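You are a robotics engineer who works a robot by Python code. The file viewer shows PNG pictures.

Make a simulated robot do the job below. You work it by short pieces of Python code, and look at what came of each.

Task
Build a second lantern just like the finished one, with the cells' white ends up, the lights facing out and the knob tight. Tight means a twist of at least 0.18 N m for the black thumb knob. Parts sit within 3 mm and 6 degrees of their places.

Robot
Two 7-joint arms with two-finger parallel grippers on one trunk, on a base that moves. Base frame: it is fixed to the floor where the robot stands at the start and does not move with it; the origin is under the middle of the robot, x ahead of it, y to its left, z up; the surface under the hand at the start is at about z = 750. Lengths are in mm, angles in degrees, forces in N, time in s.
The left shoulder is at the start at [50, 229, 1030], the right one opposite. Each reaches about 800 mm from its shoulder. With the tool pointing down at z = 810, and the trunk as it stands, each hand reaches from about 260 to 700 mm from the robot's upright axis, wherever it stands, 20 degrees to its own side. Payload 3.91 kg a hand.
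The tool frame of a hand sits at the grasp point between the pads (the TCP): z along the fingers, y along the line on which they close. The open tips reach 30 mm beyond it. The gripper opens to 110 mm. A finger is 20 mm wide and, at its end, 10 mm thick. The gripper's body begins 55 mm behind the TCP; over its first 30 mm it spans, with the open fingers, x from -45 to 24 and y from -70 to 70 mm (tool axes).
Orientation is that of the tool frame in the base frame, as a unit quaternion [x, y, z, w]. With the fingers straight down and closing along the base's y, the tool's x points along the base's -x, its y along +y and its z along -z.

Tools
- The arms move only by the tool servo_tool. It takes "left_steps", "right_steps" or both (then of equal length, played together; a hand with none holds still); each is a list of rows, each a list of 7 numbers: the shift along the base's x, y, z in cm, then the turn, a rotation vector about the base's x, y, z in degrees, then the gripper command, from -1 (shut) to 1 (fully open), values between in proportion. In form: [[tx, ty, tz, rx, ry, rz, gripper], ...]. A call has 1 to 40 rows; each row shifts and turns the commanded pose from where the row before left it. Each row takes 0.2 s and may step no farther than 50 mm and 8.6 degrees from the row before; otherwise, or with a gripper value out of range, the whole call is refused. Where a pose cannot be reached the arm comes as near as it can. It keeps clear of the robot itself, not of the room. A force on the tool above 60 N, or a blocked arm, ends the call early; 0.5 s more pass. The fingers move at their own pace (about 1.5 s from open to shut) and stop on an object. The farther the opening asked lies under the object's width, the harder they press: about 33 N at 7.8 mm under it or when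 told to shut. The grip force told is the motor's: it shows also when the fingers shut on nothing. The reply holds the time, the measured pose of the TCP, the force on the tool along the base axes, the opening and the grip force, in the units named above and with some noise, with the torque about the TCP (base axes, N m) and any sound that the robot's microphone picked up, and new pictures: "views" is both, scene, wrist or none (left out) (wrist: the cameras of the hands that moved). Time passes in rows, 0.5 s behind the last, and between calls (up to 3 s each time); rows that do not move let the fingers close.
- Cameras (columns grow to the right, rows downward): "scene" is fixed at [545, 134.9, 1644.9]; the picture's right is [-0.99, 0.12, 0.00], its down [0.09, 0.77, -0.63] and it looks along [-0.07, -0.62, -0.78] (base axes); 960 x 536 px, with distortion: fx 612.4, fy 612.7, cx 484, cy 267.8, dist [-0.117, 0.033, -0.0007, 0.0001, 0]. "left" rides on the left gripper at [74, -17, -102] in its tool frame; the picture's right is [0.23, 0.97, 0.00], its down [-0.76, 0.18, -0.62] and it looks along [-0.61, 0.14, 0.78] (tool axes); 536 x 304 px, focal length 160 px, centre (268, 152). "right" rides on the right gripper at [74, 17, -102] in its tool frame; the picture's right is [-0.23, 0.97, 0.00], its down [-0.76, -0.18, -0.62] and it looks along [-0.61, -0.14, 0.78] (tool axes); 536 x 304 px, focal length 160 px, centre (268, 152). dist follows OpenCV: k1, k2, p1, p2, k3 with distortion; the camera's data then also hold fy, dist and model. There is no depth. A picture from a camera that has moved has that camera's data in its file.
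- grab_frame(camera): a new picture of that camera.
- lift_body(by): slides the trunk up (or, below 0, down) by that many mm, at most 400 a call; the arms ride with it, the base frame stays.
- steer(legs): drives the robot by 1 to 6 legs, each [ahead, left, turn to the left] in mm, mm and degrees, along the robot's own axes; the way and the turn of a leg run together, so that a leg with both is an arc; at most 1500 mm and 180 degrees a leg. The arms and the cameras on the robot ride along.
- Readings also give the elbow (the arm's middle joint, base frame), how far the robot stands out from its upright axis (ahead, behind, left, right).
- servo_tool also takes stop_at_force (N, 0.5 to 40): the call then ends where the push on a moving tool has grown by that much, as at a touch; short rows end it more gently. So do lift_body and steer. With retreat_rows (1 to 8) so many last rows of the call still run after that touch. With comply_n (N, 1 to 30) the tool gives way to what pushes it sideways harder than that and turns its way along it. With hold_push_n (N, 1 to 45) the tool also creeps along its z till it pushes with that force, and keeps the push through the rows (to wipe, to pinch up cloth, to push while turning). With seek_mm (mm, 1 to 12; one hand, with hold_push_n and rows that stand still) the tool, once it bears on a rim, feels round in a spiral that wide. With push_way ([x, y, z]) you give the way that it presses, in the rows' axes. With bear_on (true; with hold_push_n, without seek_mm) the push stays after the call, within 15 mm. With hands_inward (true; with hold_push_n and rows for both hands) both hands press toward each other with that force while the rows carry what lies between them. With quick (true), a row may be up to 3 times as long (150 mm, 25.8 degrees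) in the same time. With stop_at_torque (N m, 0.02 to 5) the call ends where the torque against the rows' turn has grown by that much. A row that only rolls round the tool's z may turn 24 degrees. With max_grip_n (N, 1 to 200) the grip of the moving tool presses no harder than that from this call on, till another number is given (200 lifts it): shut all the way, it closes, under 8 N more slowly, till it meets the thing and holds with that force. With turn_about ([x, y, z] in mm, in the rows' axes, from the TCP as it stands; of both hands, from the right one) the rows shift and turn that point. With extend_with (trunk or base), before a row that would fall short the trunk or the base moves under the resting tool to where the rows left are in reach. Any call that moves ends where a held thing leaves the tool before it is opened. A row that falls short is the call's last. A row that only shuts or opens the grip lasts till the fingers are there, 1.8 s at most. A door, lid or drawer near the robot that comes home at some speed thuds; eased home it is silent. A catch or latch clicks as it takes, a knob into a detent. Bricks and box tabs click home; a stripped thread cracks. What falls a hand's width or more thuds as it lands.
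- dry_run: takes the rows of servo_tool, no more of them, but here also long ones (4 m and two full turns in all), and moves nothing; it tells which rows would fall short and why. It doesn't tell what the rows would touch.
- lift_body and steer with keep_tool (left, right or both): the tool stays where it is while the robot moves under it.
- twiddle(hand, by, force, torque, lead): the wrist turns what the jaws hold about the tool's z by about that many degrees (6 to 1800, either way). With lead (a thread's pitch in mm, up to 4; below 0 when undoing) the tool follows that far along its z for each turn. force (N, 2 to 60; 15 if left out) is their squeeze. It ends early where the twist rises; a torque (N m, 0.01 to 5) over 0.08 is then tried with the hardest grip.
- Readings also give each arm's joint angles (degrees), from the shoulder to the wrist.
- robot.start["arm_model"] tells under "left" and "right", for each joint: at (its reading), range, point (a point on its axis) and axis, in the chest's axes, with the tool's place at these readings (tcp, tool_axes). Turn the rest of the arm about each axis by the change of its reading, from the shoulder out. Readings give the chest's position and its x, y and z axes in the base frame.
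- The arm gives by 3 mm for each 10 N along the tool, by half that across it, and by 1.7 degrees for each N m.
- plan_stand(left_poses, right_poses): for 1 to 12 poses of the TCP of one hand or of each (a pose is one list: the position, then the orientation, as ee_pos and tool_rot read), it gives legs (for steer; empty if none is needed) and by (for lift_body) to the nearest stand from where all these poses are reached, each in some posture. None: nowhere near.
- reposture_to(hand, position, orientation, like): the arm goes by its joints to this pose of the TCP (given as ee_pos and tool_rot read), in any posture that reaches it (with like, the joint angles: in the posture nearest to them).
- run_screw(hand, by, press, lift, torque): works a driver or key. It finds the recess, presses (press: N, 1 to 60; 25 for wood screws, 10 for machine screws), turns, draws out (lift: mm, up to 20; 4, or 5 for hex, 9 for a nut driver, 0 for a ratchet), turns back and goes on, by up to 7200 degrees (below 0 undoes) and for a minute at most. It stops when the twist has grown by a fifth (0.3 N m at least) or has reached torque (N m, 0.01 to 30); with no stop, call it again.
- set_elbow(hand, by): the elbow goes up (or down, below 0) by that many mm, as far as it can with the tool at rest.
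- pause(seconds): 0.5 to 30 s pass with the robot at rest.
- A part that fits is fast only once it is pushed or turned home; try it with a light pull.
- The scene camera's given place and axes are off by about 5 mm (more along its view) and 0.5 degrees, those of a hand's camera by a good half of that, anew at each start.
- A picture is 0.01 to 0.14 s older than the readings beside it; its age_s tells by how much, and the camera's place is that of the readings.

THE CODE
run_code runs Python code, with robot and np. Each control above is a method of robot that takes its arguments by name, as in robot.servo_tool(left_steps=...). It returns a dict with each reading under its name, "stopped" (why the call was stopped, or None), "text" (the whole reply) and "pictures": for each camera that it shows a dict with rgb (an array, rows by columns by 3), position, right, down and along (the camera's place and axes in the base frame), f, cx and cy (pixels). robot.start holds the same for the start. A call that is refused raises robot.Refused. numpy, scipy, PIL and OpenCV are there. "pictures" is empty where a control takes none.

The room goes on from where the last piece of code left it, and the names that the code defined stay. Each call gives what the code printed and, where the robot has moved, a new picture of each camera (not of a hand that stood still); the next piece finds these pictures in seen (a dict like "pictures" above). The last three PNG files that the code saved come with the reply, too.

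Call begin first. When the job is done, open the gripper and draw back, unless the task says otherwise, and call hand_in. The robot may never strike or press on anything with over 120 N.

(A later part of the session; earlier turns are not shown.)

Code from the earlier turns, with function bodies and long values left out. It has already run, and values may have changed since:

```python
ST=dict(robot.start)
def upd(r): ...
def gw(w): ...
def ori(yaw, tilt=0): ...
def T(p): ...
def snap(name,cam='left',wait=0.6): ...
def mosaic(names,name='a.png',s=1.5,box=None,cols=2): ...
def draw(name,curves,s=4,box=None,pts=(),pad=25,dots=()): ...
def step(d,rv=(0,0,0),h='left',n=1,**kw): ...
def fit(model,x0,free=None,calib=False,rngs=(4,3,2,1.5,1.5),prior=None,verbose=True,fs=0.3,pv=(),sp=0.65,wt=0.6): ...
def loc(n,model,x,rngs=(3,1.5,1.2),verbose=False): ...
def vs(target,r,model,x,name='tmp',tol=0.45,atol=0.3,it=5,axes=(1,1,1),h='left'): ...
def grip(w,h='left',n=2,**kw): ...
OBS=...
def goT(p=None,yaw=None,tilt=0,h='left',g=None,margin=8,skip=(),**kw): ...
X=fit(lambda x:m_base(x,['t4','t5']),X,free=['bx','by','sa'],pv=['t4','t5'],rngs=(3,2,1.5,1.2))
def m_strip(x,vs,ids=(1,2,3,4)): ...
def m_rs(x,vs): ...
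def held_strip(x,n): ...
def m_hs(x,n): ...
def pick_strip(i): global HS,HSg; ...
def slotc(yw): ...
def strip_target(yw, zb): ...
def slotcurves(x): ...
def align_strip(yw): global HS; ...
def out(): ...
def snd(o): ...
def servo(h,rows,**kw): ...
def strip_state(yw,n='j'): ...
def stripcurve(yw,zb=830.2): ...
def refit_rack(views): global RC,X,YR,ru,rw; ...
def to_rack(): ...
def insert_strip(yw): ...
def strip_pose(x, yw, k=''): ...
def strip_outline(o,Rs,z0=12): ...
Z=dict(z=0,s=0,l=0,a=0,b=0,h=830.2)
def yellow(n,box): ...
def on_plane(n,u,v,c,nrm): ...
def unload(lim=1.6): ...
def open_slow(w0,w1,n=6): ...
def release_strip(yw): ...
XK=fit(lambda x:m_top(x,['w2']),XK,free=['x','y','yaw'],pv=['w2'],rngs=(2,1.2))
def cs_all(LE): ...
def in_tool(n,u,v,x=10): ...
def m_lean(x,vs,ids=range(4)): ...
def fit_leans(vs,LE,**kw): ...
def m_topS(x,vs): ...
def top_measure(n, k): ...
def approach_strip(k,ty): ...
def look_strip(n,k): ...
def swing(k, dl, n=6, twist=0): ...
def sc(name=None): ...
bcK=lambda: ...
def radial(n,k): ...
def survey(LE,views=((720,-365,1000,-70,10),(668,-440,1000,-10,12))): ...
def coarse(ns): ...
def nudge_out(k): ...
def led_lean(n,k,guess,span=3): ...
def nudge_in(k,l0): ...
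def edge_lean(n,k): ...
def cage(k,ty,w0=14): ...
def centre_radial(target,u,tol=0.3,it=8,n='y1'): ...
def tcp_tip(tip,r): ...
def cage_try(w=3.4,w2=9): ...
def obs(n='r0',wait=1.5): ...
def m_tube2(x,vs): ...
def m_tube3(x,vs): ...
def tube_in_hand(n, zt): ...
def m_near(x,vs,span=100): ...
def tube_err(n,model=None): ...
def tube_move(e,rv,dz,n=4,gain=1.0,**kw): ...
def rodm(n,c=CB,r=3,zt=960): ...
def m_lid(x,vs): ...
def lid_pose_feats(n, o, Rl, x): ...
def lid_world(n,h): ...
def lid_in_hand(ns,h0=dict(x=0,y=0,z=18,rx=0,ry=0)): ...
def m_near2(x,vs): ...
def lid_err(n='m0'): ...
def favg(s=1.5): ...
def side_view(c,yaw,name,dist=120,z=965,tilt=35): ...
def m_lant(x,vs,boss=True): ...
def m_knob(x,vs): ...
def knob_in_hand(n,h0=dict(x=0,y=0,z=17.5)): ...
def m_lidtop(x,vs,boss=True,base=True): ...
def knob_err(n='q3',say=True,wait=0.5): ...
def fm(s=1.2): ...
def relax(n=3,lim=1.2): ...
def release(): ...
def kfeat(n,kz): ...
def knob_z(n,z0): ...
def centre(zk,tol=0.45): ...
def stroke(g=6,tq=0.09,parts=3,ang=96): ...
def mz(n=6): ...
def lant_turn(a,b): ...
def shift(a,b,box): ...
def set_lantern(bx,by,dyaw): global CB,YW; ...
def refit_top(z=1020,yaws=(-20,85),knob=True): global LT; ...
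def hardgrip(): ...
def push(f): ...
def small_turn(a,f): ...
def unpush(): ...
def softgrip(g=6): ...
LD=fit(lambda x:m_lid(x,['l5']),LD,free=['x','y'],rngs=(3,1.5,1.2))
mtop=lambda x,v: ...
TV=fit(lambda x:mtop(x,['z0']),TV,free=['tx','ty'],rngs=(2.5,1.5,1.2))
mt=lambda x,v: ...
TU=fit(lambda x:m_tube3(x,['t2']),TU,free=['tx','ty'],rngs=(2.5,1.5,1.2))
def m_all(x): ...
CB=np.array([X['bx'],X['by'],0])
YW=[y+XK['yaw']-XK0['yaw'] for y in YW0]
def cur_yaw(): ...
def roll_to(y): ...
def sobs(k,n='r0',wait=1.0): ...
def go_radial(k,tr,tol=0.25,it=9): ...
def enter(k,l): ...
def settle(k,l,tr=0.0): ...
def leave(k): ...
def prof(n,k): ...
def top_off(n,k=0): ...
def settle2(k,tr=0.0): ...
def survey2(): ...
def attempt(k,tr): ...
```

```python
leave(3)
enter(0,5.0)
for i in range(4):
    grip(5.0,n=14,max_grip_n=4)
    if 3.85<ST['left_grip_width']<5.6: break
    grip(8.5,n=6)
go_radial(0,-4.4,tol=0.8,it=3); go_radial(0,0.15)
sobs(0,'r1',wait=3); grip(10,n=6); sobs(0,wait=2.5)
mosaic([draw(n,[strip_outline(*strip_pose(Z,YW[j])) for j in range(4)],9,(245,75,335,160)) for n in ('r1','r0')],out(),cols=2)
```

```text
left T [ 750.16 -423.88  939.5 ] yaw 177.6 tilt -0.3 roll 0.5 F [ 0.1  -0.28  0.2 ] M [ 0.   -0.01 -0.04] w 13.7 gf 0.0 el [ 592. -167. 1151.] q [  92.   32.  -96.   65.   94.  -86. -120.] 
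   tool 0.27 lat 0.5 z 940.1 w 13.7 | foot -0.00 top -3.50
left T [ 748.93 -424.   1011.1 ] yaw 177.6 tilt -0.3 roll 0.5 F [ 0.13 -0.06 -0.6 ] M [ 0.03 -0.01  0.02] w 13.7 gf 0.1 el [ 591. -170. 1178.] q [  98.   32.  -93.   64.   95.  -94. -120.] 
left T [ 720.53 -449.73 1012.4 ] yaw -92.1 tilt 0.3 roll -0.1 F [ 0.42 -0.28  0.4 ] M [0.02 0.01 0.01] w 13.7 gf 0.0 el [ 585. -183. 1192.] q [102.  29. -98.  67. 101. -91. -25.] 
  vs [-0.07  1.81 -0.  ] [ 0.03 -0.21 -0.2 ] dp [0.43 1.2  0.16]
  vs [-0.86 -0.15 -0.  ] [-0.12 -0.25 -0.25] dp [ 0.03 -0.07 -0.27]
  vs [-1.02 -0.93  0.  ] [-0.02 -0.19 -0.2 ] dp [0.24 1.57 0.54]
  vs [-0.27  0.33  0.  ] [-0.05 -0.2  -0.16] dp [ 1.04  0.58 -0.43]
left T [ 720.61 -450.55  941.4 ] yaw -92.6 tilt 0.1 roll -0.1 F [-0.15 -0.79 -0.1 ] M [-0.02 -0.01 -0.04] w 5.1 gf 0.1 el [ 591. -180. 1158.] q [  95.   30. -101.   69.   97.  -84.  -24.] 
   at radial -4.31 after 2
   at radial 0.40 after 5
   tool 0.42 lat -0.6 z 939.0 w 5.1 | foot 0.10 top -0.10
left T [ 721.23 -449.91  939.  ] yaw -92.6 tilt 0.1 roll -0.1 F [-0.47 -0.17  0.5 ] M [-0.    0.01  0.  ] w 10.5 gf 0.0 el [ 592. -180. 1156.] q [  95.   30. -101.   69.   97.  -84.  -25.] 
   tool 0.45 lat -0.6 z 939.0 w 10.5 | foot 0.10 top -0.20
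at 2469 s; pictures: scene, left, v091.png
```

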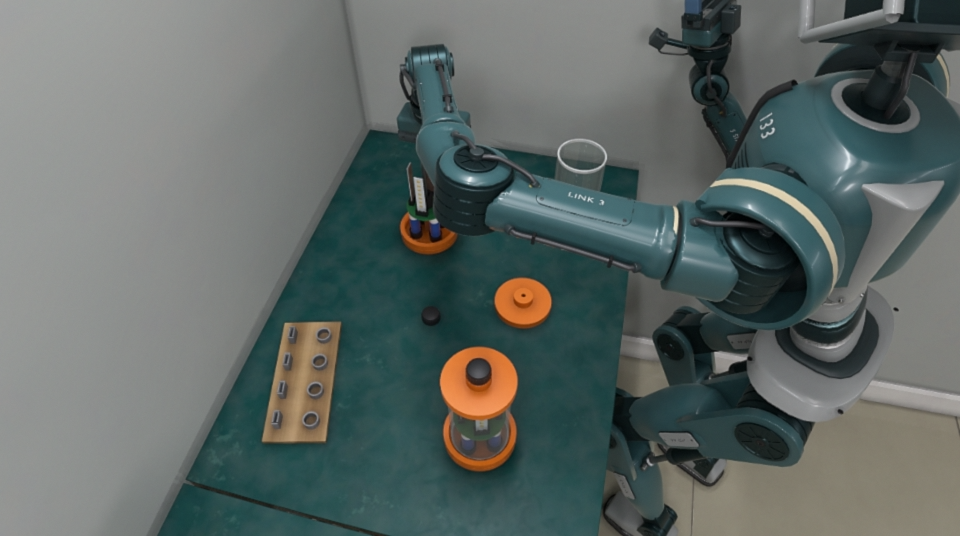

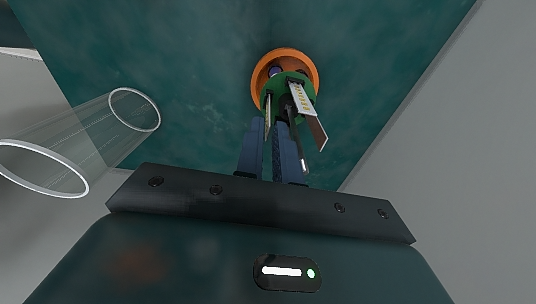

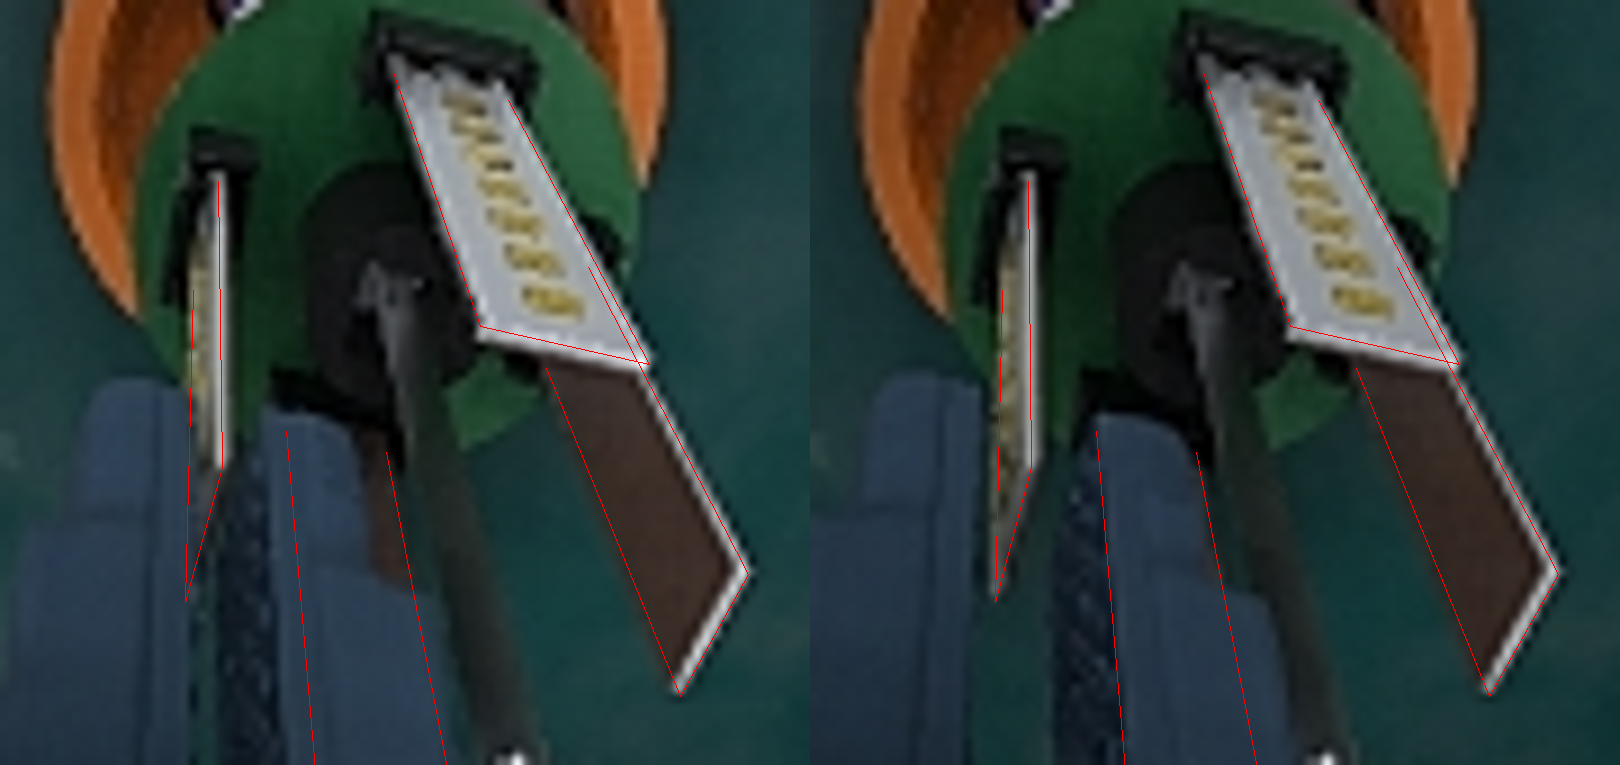

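```python
leave(0); XL=survey2()
assert max(abs(XL['l%d'%k]) for k in range(4))<0.8
goT([600,-470,1020],-60,0,g=1); goT([TU['tx'],TU['ty'],968],-60,0,g=1,skip=('tube',))
p,r=vs([TU['tx'],TU['ty'],965],ori(-60,0),m_tube3,TU,'t3',tol=0.9,atol=0.25,it=4,axes=(1,1,0))
step([0,0,912-p[2]],n=8,stop_at_force=4); assert not ST['stopped']
p,r=vs([TU['tx'],TU['ty'],912],ori(-60,0),m_tube3,TU,'t5',tol=0.7,atol=0.3,it=5,axes=(1,1,0)); print(p)
grip(96,n=4); grip(0,n=8,max_grip_n=20); step([0,0,15],n=5); snap('t7'); TH_,F=tube_in_hand('t7',p[2]-918.06); ZB=p[2]-752; print(ZB)
```

```text
left T [ 721.23 -449.91  939.  ] yaw -92.6 tilt 0.1 roll -0.1 F [0.63 0.33 0.6 ] M [-0.01 -0.04 -0.04] w 14.3 gf 0.0 el [ 592. -180. 1156.] q [  95.   30. -101.   69.   97.  -84.  -25.] 
   tool 0.40 lat -0.6 z 938.9 w 14.3 | foot -0.00 top -0.20
left T [ 722.06 -448.34 1009.8 ] yaw -92.6 tilt 0.1 roll -0.1 F [0.34 0.54 0.  ] M [-0.02  0.02 -0.04] w 14.3 gf 0.0 el [ 589. -182. 1189.] q [100.  29. -97.  67.  99. -92. -26.] 
0 yaw -2 lean -0.2 side -0.3 twist 0.1 foot 0.0 0.3 z 830.2 | middle in -0.1 top in -0.3 lat 0.8
1 yaw 88 lean -0.0 side 0.2 twist -0.5 foot 0.1 -0.0 z 830.3 | middle in 0.0 top in 0.0 lat -0.3
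2 yaw 178 lean 0.2 side 0.0 twist 0.1 foot -0.0 -0.0 z 830.3 | middle in 0.1 top in 0.2 lat -0.0
3 yaw -92 lean 0.2 side -0.3 twist -0.7 foot -0.1 0.0 z 830.3 | middle in 0.0 top in 0.2 lat 0.5
left T [ 600.39 -473.05 1021.4 ] yaw -60.1 tilt -0.1 roll 0.2 F [-0.72 -0.67 -0.4 ] M [ 0.01 -0.01  0.  ] w 109.5 gf 0.1 el [ 585. -176. 1200.] q [104.  30. -95.  92. 102. -91.  31.] 
left T [ 479.58 -548.31  968.5 ] yaw -60.0 tilt 0.4 roll 0.3 F [0.88 0.52 0.3 ] M [ 0.02 -0.02  0.01] w 109.5 gf 0.0 el [ 567. -263. 1188.] q [100.  14. -98.  97.  98. -84.  52.] 
  vs [ 1.07 -1.12 -0.  ] [ 0.26  0.37 -0.06] dp [ 0.22 -1.19  0.22]
  vs [-0.74  0.85 -0.  ] [-0.15 -0.31  0.13] dp [ 1.25 -0.87 -0.85]
  vs [ 0.61 -0.46 -0.  ] [ 0.15  0.35 -0.04] dp [ 0.59 -1.34  0.15]
  vs [ 0.04  0.5  -0.  ] [-0.09 -0.3   0.05] dp [ 0.55 -1.26  0.54]
  vs [-0.95  0.42 -0.  ] [-0.26  0.2  -0.06] dp [ 0.22 -1.61  0.39]
  vs [ 0.22  1.6  -0.  ] [-0.24  0.18 -0.11] dp [ 0.15 -0.81  0.45]
  vs [-0.5  -0.81 -0.  ] [ 0.29 -0.25 -0.05] dp [ 1.08 -0.79  0.41]
  vs [ 0.49  0.61 -0.  ] [-0.14  0.29  0.07] dp [ 0.26 -0.61 -0.26]
  vs [-0.63  0.12 -0.  ] [ 0.35 -0.1  -0.07] dp [-0.14 -1.9  -0.08]
  vs [-0.72  0.35 -0.  ] [-0.11 -0.26  0.04] dp [ 0.37 -2.31  0.74]
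  vs [-0.26 -0.53 -0.  ] [-0.2   0.17  0.06] dp [ 0.84 -0.67  0.06]
[ 481.6  -551.23  913.11]
left T [ 480.47 -549.05  912.7 ] yaw -60.0 tilt -0.1 roll 0.2 F [ 0.94  0.33 -0.7 ] M [ 0.02 -0.    0.03] w 96.5 gf 0.1 el [ 573. -271. 1160.] q [  96.   13. -103.   96.   94.  -78.   52.] 
left T [ 480.32 -549.21  912.7 ] yaw -60.0 tilt -0.1 roll 0.2 F [-0.07  0.19  0.2 ] M [ 0.03 -0.04  0.01] w 87.6 gf 19.5 el [ 573. -271. 1160.] q [  96.   13. -103.   96.   94.  -78.   52.] 
n 92 mad 0.12 ax=-0.84(0.19) ay=0.10(0.23) bx=-1.21(0.21) by=-1.16(0.16) z=-4.81(0.48)
161.10692407775196
at 2502 s; pictures: scene, left, v092.png
```

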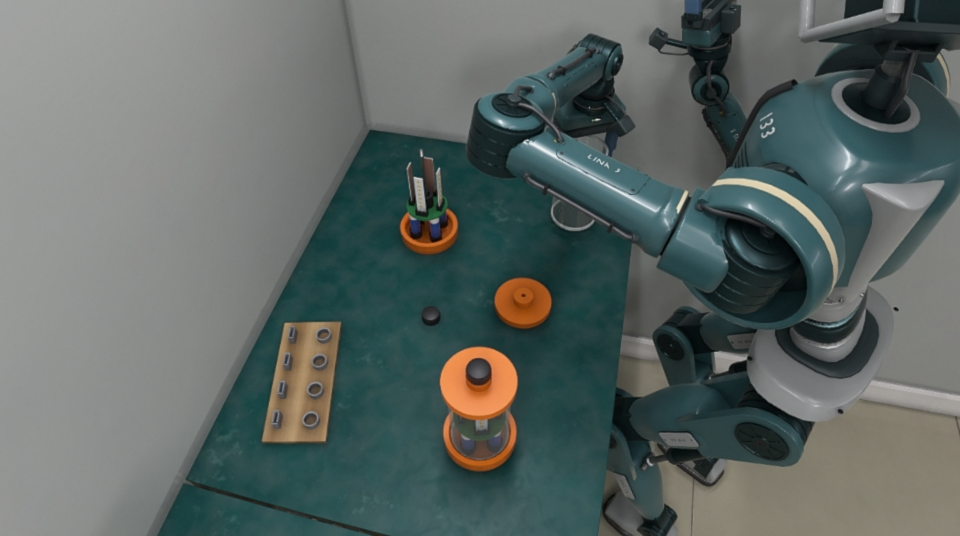

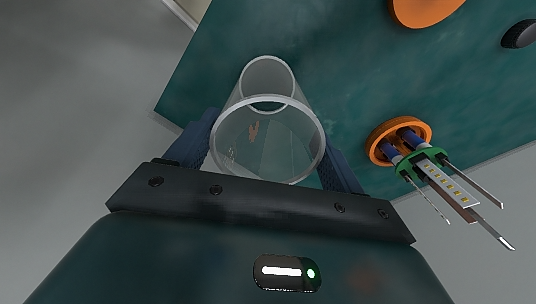

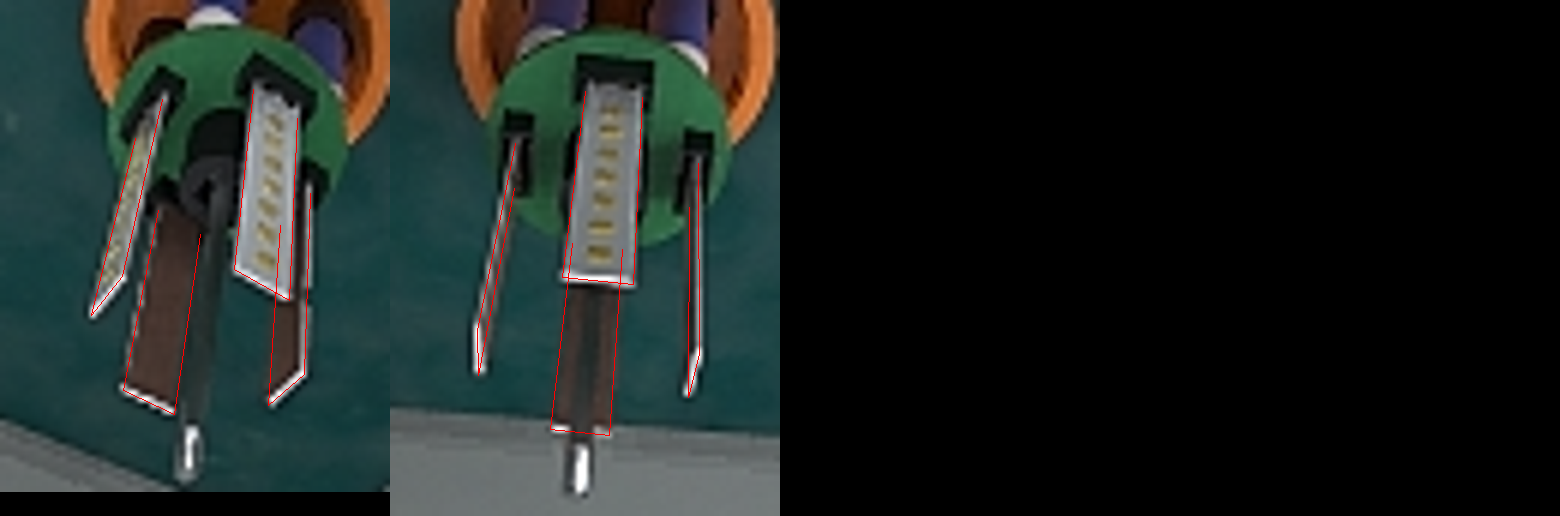

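```python
OBS.pop('tube',None)
goT([560,-480,950],-60,0); goT([600,-455,1150],-60,0); goT([CB[0],CB[1],1150],-60,0,step=15)
snap('u0'); TH_,F=tube_in_hand('u0',TH_['z'])
TT=np.array([(X['bx']+XK['x'])/2,(X['by']+XK['y'])/2,0])
def tube_err(n):
    snap(n); p,r=loc(n,lambda x:m_near(x,[n]),X)
    b=p+r.apply([TH_['bx'],TH_['by'],ZB]); t=p+r.apply([TH_['ax'],TH_['ay'],TH_['z']]); ax=(t-b)/np.linalg.norm(t-b)
    rv=np.degrees(np.cross(ax,[0,0,1])); e=(TT-b)[:2]
    print('bottom z %.1f err'%b[2],np.round(e,2),'tilt fix',np.round(rv[:2],2),'F',np.round(T(ST['left_ft_force']),1))
    return e,rv,b
e,rv,b=tube_err('u1'); tube_move(e,rv,-45,n=6); e,rv,b=tube_err('u1')
for i in range(6):
    if np.linalg.norm(rv)<0.2: break
    tube_move(e,rv,-3,n=3); e,rv,b=tube_err('u1')
while b[2]>852:
    tube_move(np.clip(e*0.7,-2,2),[0,0,0],max(-18,846-b[2]),n=6); e,rv,b=tube_err('u1')
```

```text
left T [ 560.29 -479.57  950.5 ] yaw -60.0 tilt -0.1 roll 0.1 F [-1.4   0.36 -0.6 ] M [-0.01 -0.01 -0.01] w 87.6 gf 18.8 el [ 592. -181. 1173.] q [  98.   29. -100.  100.   96.  -83.   40.] 
left T [ 600.56 -456.88 1148.  ] yaw -60.0 tilt -0.1 roll 0.2 F [ 0.04 -0.41 -1.7 ] M [ 0.01 -0.02  0.01] w 87.5 gf 19.3 el [ 566. -170. 1263.] q [ 116.   29.  -91.   84.  112. -104.   27.] 
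left T [ 748.14 -449.28 1149.8 ] yaw -60.0 tilt 0.4 roll -0.1 F [ 0.35 -0.09 -0.7 ] M [ 0.   -0.01 -0.03] w 87.5 gf 19.4 el [ 564. -227. 1246.] q [ 112.   19.  -95.   42.  103. -107.   -6.] 
n 89 mad 0.14 ax=-0.82(0.25) ay=0.07(0.23) bx=-1.20(0.24) by=-1.13(0.17) z=-5.01(0.73)
bottom z 988.3 err [0.65 1.07] tilt fix [ 0.68 -0.19] F [ 0.   0.2 -1.4]
bottom z 945.1 err [-0.11  1.1 ] tilt fix [ 0.15 -0.39] F [ 1.2 -0.2 -1.9]
bottom z 942.5 err [ 0.44 -1.02] tilt fix [-0.34  0.08] F [-0.2 -0.5 -1. ]
bottom z 939.6 err [-1.15  0.82] tilt fix [0.03 0.1 ] F [ 0.3  0.2 -1.7]
bottom z 921.5 err [0.05 1.44] tilt fix [-0.    0.13] F [-0.5 -0.5 -0.8]
bottom z 902.9 err [-0.31 -1.21] tilt fix [0.05 0.07] F [ 0.6  0.  -1.3]
bottom z 886.0 err [ 0.1  -0.89] tilt fix [0.04 0.1 ] F [ 1.  -1.3 -0.8]
bottom z 866.7 err [ 0.49 -0.21] tilt fix [ 0.05 -0.01] F [ 0.3 -0.3 -0.9]
bottom z 849.2 err [-0.46  0.43] tilt fix [0.06 0.09] F [ 0.5  0.2 -1.1]
at 2526 s; pictures: scene, left
```

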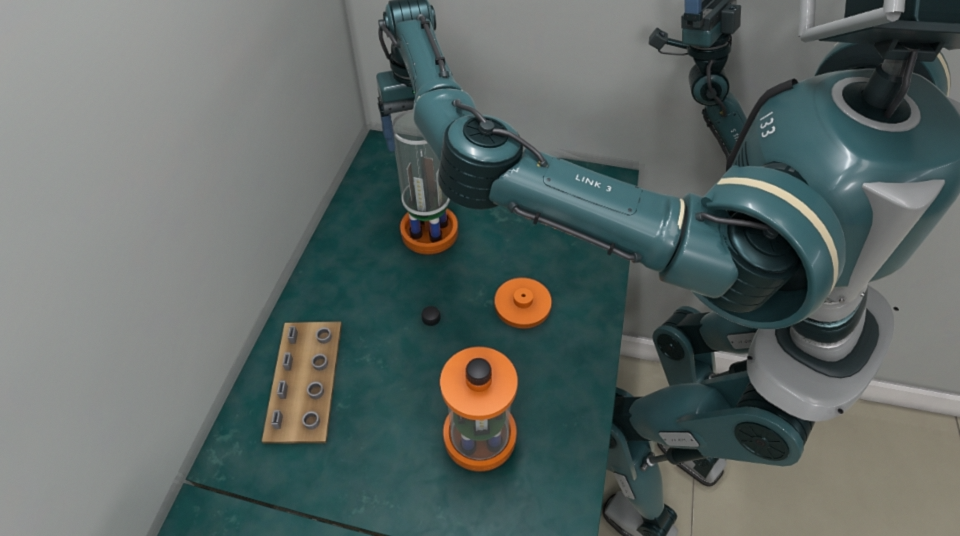

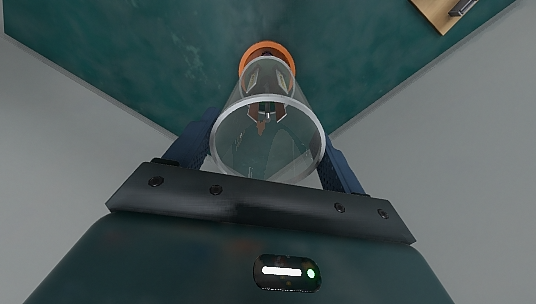

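```python
tube_move(np.clip(e*0.4,-0.5,0.5),[0,0,0],-12,n=8); e,rv,b=tube_err('u1')
assert np.linalg.norm(e)<1.5
while b[2]>768.5:
    tube_move(np.clip(e*0.4,-0.5,0.5),[0,0,0],max(-14,766.5-b[2]),n=9); e,rv,b=tube_err('u1')
    assert np.linalg.norm(e)<2.0
for i in range(8):
    step([0,0,-1.2],n=3); F,M=fm(0.8); print('F',F,end=' '); e,rv,b=tube_err('u1')
    if F[2]>-0.2: break
mosaic([draw('u1',[strip_outline(*strip_pose(Z,YW[j])) for j in range(4)],7,(215,35,325,185))],out(),cols=1)
```

```text
bottom z 837.6 err [0.85 0.03] tilt fix [0.02 0.15] F [ 0.3 -0.1 -1.5]
bottom z 823.0 err [-0.1  -0.11] tilt fix [0.03 0.08] F [-0.   0.4 -1.6]
bottom z 809.8 err [-0.34  0.16] tilt fix [0.02 0.13] F [ 0.6  0.2 -1.5]
bottom z 794.7 err [-0.3  -0.52] tilt fix [0.07 0.15] F [-0.8 -0.2 -1.2]
bottom z 779.5 err [0.32 0.12] tilt fix [0.14 0.09] F [ 0.7  0.2 -0.9]
bottom z 768.4 err [-0.3   0.12] tilt fix [0.11 0.11] F [ 0.  -0.1 -1.4]
F [-0.2 -0.  -0.9] bottom z 766.8 err [0.33 0.29] tilt fix [0.12 0.16] F [-0.5  0.  -1. ]
F [ 0.   0.4 -1.4] bottom z 765.1 err [-0.61  0.05] tilt fix [0.   0.05] F [-0.5  0.3 -1.3]
F [-0.1 -0.1 -0.6] bottom z 763.7 err [0.03 0.03] tilt fix [0.05 0.12] F [ 1.1 -0.  -0.1]
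F [ 0.3  0.2 -0. ] bottom z 763.8 err [0.04 0.03] tilt fix [0.05 0.11] F [-0.8  0.4 -0.4]
at 2551 s; pictures: scene, left, v093.png
```

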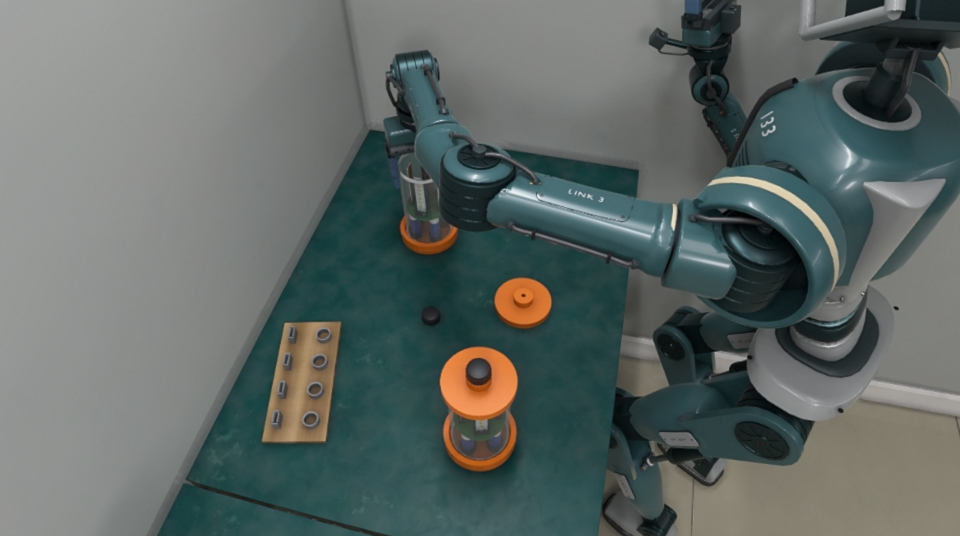

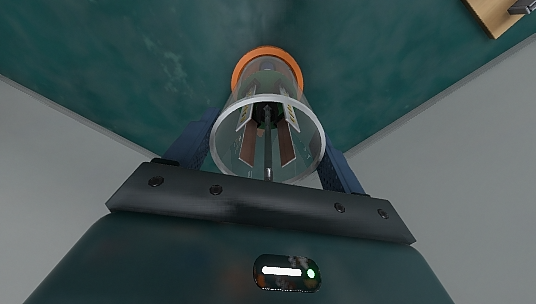

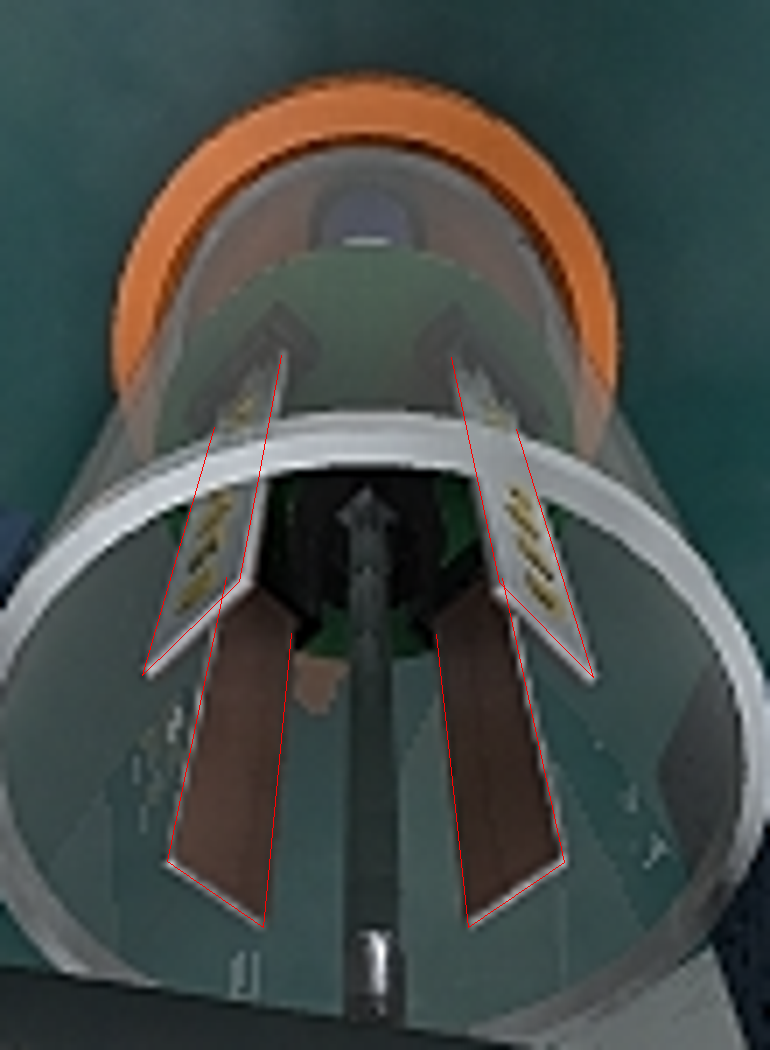

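```python
grip(0,n=4,max_grip_n=3); grip(108,n=10); upd(robot.pause(seconds=1))
step([0,0,30],n=6,stop_at_force=3); assert not ST['stopped']
step([0,0,55],n=6); grip(60,n=3,max_grip_n=200); OBS['tube']=(CB[0],CB[1],45,931)
snap('z0'); loc('z0',lambda x:m_near(x,['z0']),X); TV.update(tx=CB[0],ty=CB[1],tz=930.2); TV=fit(lambda x:mtop(x,['z0']),TV,free=['tx','ty'],rngs=(2.5,1.5,1.2)); print(TV['tx']-CB[0],TV['ty']-CB[1])
ims=[draw('z0',[strip_outline(*strip_pose(Z,YW[j])) for j in range(4)],8,pad=20)]
goT([570,-350,1020],-60,0,g=gw(50)); goT([LD['x'],LD['y'],817],-60,0,g=gw(50))
p,r=vs([LD['x'],LD['y'],812],ori(-60,0),m_lid,LD,'l6',tol=0.8,atol=0.3,it=4,axes=(1,1,0))
step([0,0,797-p[2]],n=6,stop_at_force=3); assert not ST['stopped']
p,r=vs([LD['x'],LD['y'],796.8],ori(-60,0),m_lid,LD,'l6',tol=0.7,atol=0.6,it=4,axes=(1,1,0)); print(p)
grip(40,n=3); grip(0,n=8,max_grip_n=20); step([0,0,25],n=5); snap('l8'); LH=lid_in_hand(['l8'])
goT([570,-380,1040],-60,0); goT([CB[0],CB[1],1035],-60,0,step=15)
e,rv,o=lid_err(); step([e[0],e[1],-8],rv*(np.linalg.norm(rv)>0.25),n=4); e,rv,o=lid_err()
mosaic(ims,out())
```

```text
left T [ 748.09 -450.04  924.8 ] yaw -59.8 tilt 0.0 roll 0.5 F [-0.15 -0.48 -0.2 ] M [ 0.01  0.03 -0.03] w 87.9 gf 4.2 el [ 590. -194. 1146.] q [  92.   27. -100.   60.   96.  -83.    2.] 
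left T [ 748.05 -449.94  924.4 ] yaw -59.8 tilt 0.0 roll 0.5 F [ 0.5   0.07 -1.1 ] M [-0.02  0.05 -0.01] w 107.9 gf 0.1 el [ 590. -195. 1147.] q [  92.   27. -100.   60.   96.  -83.    2.] 
left T [ 748.1  -448.55 1009.1 ] yaw -60.0 tilt -0.1 roll 0.5 F [0.63 0.01 0.3 ] M [0.01 0.03 0.02] w 59.5 gf 0.0 el [ 585. -196. 1187.] q [100.  26. -98.  59. 100. -92.   2.] 
n 53 mad 0.07 tx=748.66(0.14) ty=-450.59(0.15)
-0.30923476241332537 0.3538443514905225
  (clear 27 rod)
left T [ 564.63 -352.17 1018.3 ] yaw -60.0 tilt 0.4 roll 0.3 F [ 0.1  -0.28  0.2 ] M [ 0.03 -0.01  0.  ] w 49.7 gf 0.1 el [ 566.  -52. 1193.] q [106.  53. -96. 118. 102. -92.  34.] 
left T [ 542.53 -321.45  815.4 ] yaw -60.0 tilt -0.0 roll -0.2 F [-0.38  0.18 -1.4 ] M [ 0.01 -0.01 -0.01] w 49.7 gf 0.1 el [ 567.  -43. 1118.] q [  86.   55. -112.  121.   74.  -70.   39.] 
  vs [-2.1   0.36 -0.  ] [ 0.03 -0.26 -0.06] dp [ 0.81 -1.2   0.99]
  vs [-1.23  0.63 -0.  ] [-0.02 -0.37 -0.05] dp [-0.61 -0.66  0.09]
  vs [ 0.47 -0.07 -0.  ] [-0.05  0.28 -0.03] dp [ 0.33 -1.11 -0.24]
  vs [ 0.43 -0.09 -0.  ] [-0.08  0.24  0.04] dp [ 1.01 -0.69  0.22]
[ 538.63 -323.71  798.35]
left T [ 538.58 -321.67  798.  ] yaw -60.0 tilt 0.0 roll 0.2 F [-0.37 -0.76  0.4 ] M [0.01 0.   0.03] w 39.7 gf 0.1 el [ 568.  -50. 1107.] q [  83.   54. -113.  120.   71.  -68.   40.] 
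left T [ 538.58 -321.67  798.  ] yaw -59.8 tilt 0.0 roll 0.3 F [-0.31 -0.64  0.5 ] M [ 0.02 -0.   -0.03] w 32.8 gf 19.7 el [ 568.  -50. 1107.] q [  83.   54. -113.  120.   71.  -68.   40.] 
n 94 mad 0.17 x=-0.17(0.17) y=-0.07(0.15) z=19.96(0.26) rx=0.28(0.37) ry=-0.19(0.35)
left T [ 568.14 -377.33 1041.3 ] yaw -60.0 tilt -0.0 roll -0.2 F [ 0.19  0.07 -0.9 ] M [-0.04  0.01  0.  ] w 32.8 gf 20.1 el [ 573.  -78. 1206.] q [108.  48. -94. 113. 105. -94.  35.] 
left T [ 751.59 -453.69 1035.5 ] yaw -60.1 tilt -0.1 roll 0.1 F [-0.09 -0.03 -1.8 ] M [ 0.02 -0.02 -0.02] w 32.8 gf 19.6 el [ 583. -203. 1194.] q [101.  24. -96.  54.  99. -95.  -1.] 
skirt z 989.3 err [-3.23  2.14] raw [-2.4  2.4] tilt fix [ 0.26 -0.1   0.  ] dp [1.9 0.2 0.2] F [ 0.1  0.3 -0.5]
skirt z 982.2 err [ 0.93 -0.97] raw [ 0.93 -2.26] tilt fix [ 0.18 -0.1   0.  ] dp [1.2 0.1 0.1] F [-0.4 -1.1 -0.8]
at 2583 s; pictures: scene, left, v094.png
```

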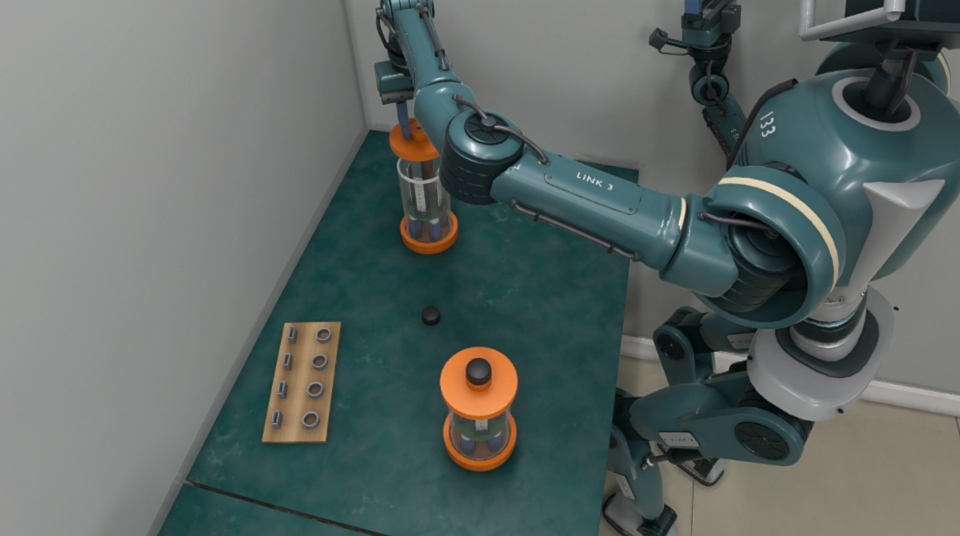

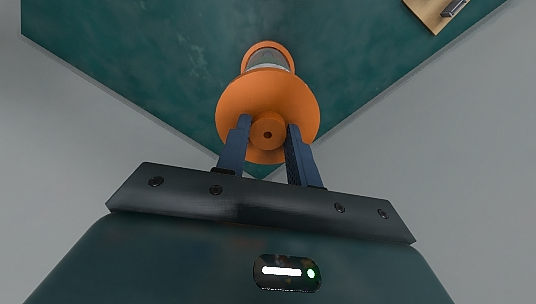

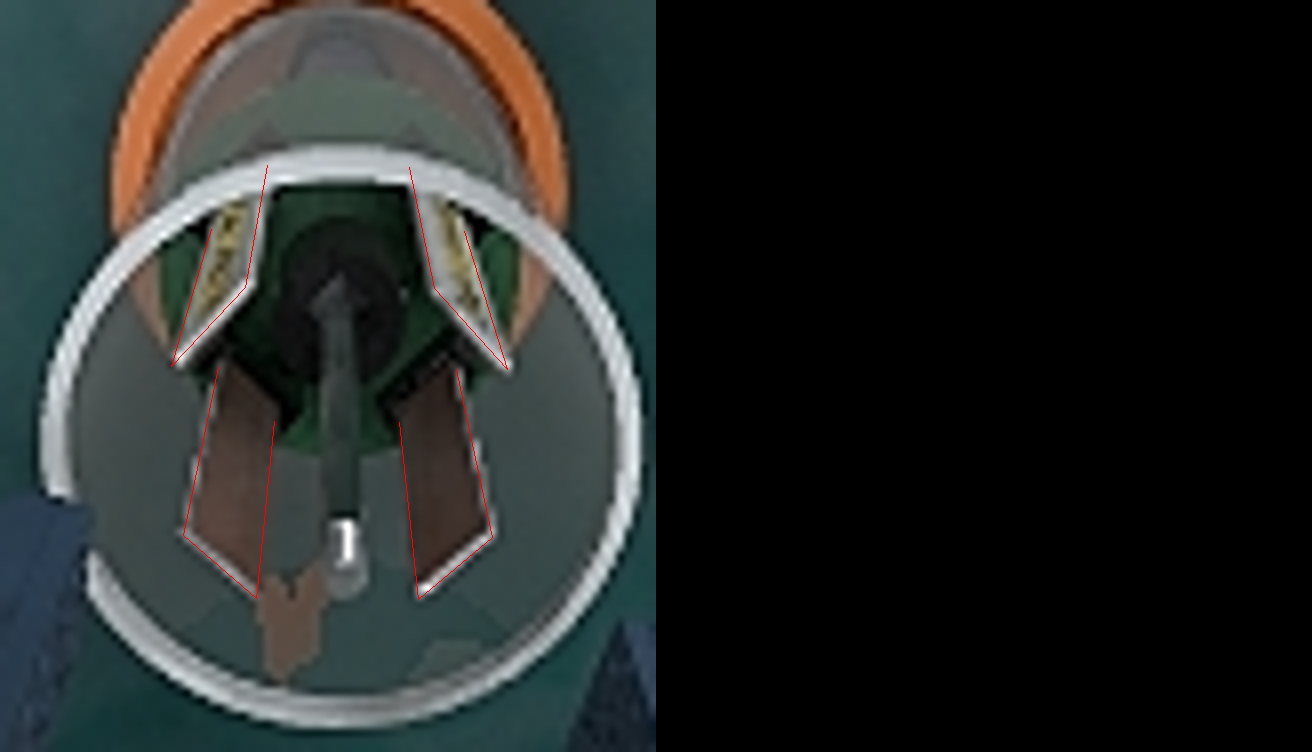

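```python
while o[2]>959:
    step([e[0]*0.6,e[1]*0.6,max(-6,957-o[2])],n=3,stop_at_force=2); assert not ST['stopped']; e,rv,o=lid_err()
for att in range(5):
    for i in range(6):
        if np.linalg.norm(e)<0.5 and o[2]>954.5: break
        step([e[0]*0.8,e[1]*0.8,1.4 if o[2]<956.5 else -1.2],n=2); e,rv,o=lid_err()
    o_=step([0,0,947.5-o[2]],n=16,stop_at_force=2.0); print(o_['stopped']); e,rv,o=lid_err(); print(fm())
    if o[2]<951: break
    step([e[0]*0.8,e[1]*0.8,3],n=3); e,rv,o=lid_err()
```

```text
skirt z 976.0 err [ 0.98 -0.94] raw [ 0.98 -1.19] tilt fix [ 0.21 -0.08  0.  ] dp [ 0.3  1.6 -0. ] F [ 0.1 -0.2 -0.2]
skirt z 970.2 err [-0.25  0.68] raw [ 1.07 -0.84] tilt fix [ 0.17 -0.06  0.  ] dp [-0.1 -0.2  0.1] F [-0.1 -0.4 -1.5]
skirt z 963.9 err [-0.38  0.66] raw [0.57 0.58] tilt fix [ 0.24 -0.07  0.  ] dp [1.1 1.  0.2] F [ 1.  -0.3 -0.9]
skirt z 957.8 err [-1.75  0.08] raw [-0.34  0.15] tilt fix [ 0.29 -0.16  0.  ] dp [2.1 0.4 0.2] F [ 0.3  0.2 -0.6]
skirt z 955.8 err [1.22 1.02] raw [1.43 0.24] tilt fix [ 0.19 -0.03  0.  ] dp [0.1 0.3 0.3] F [-0.4 -0.6 -0.9]
skirt z 957.3 err [ 0.25 -1.41] raw [-0.24 -1.93] tilt fix [ 0.2   0.01 -0.  ] dp [-0.7  0.  -0. ] F [ 0.3  0.3 -0.3]
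skirt z 956.6 err [-0.2  -0.37] raw [ 0.61 -1.95] tilt fix [ 0.19 -0.06  0.  ] dp [0.1 0.3 0.1] F [ 0.2 -0.2 -1.9]
stopped in row 9 (left hand): the force on the tool changed by as much as was asked; the commanded pose now lies on the row's line, as far along as the tool got
skirt z 952.0 err [0.47 0.15] raw [ 0.53 -0.81] tilt fix [ 0.26 -0.06  0.  ] dp [1.8 1.1 0.1] F [-0.1  0.5 -0.3]
(array([-0. ,  0.3, -0.2]), array([ 0.01,  0.01, -0.02]))
skirt z 954.7 err [-0.02  0.33] raw [ 0.97 -0.24] tilt fix [ 0.27 -0.14  0.  ] dp [ 0.3  0.3 -0.2] F [ 0.1  0.1 -0.3]
stopped in row 12 (left hand): the force on the tool changed by as much as was asked; the commanded pose now lies on the row's line, as far along as the tool got
skirt z 949.8 err [-0.3   0.05] raw [0.29 0.48] tilt fix [ 0.09 -0.2   0.  ] dp [ 1.7  0.1 -0.2] F [-1.6  2.  -0.4]
(array([-1. ,  2.1, -0.4]), array([0.09, 0.01, 0.02]))
at 2604 s; pictures: scene, left
```

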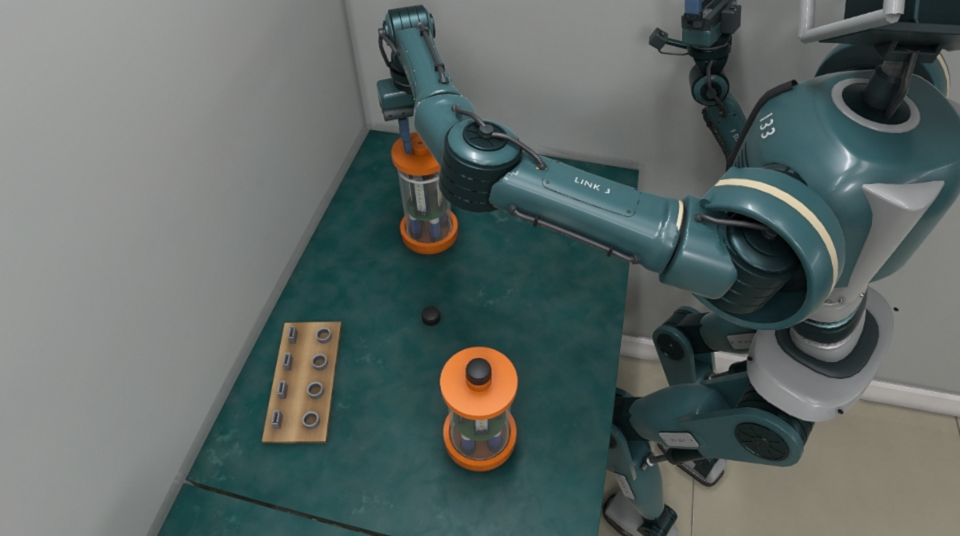

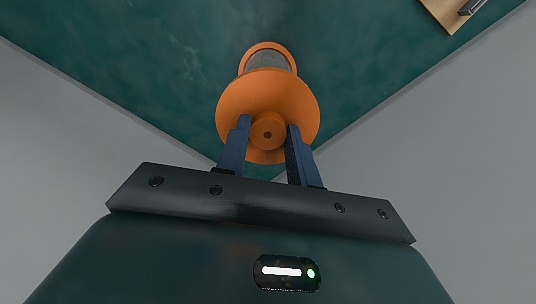

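```python
servo('left',[[0,0,0,0,0,0,-1]]*3,max_grip_n=6)
for i in range(16):
    F,M=fm(0.8); Fl=F[:2]*(np.hypot(*F[:2])>0.8)
    if F[2]>0.3 and o[2]<925.5: break
    corr=np.clip(Fl*0.18+e*0.2,-0.6,0.6); dz=-4.0 if o[2]>929.5 else -1.5
    o_=step([corr[0],corr[1],dz],n=7 if dz<-2 else 3,stop_at_force=3.0); print(F,bool(o_['stopped']),end=' '); e,rv,o=lid_err()
print(fm())
mosaic([draw('m0',[],7,(210,25,330,175))],out(),cols=1)
```

```text
[-0.6  0.3 -0.5] False skirt z 946.6 err [0.29 0.24] raw [-0.09 -1.77] tilt fix [ 0.09 -0.14  0.  ] dp [ 0.6 -0.1 -0. ] F [-0.2 -0.3  0.2]
[-0.1  0.1 -0.9] False skirt z 941.4 err [ 0.02 -1.13] raw [ 0.4  -0.44] tilt fix [ 0.11 -0.17  0.  ] dp [1.  0.1 0.2] F [-0.3  0.1 -0.8]
[ 0.  -0.  -0.5] False skirt z 937.2 err [0.1  0.15] raw [ 0.24 -0.6 ] tilt fix [-0.14 -0.23  0.  ] dp [-0.1  0.1  0.2] F [-1.   2.  -0.2]
[-1.   2.4 -0.6] False skirt z 932.9 err [ 0.51 -0.05] raw [ 1.08 -1.47] tilt fix [ 0.12 -0.23  0.  ] dp [1.3 0.9 0.4] F [ 0.1 -0.7 -0.3]
[ 0.2  0.1 -0.7] False skirt z 928.4 err [ 1.07 -0.62] raw [ 0.26 -1.55] tilt fix [ 0.03 -0.17  0.  ] dp [ 0.5 -0.   0.2] F [-0.6 -0.  -0.3]
[-0.  -0.3 -0.4] False skirt z 925.8 err [-0.1  -0.53] raw [ 0.31 -0.79] tilt fix [ 0.07 -0.18  0.  ] dp [-0.4  0.   0.4] F [ 0.1  0.3 -1.5]
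[ 0.1 -0.2 -0.7] False skirt z 925.9 err [-0.11 -0.52] raw [ 0.31 -0.79] tilt fix [ 0.07 -0.17  0.  ] dp [-0.5 -0.   0.3] F [-0.7 -0.5  0. ]
[-0.1 -0.2 -0.7] False skirt z 924.1 err [-0.31 -0.51] raw [-0.32 -0.8 ] tilt fix [ 0.06 -0.23  0.  ] dp [1.  0.1 0.2] F [ 1.1 -0.  -1.1]
[-0.4  0.  -0.8] False skirt z 923.4 err [ 0.11 -0.29] raw [-0.2  -0.86] tilt fix [-0.01  0.06  0.  ] dp [-0.1 -1.8  0.2] F [ 0.  -0.3  1.7]
(array([0.1, 0.5, 1.8]), array([-0.02, -0.07, -0.01]))
at 2631 s; pictures: scene, left, v095.png
```

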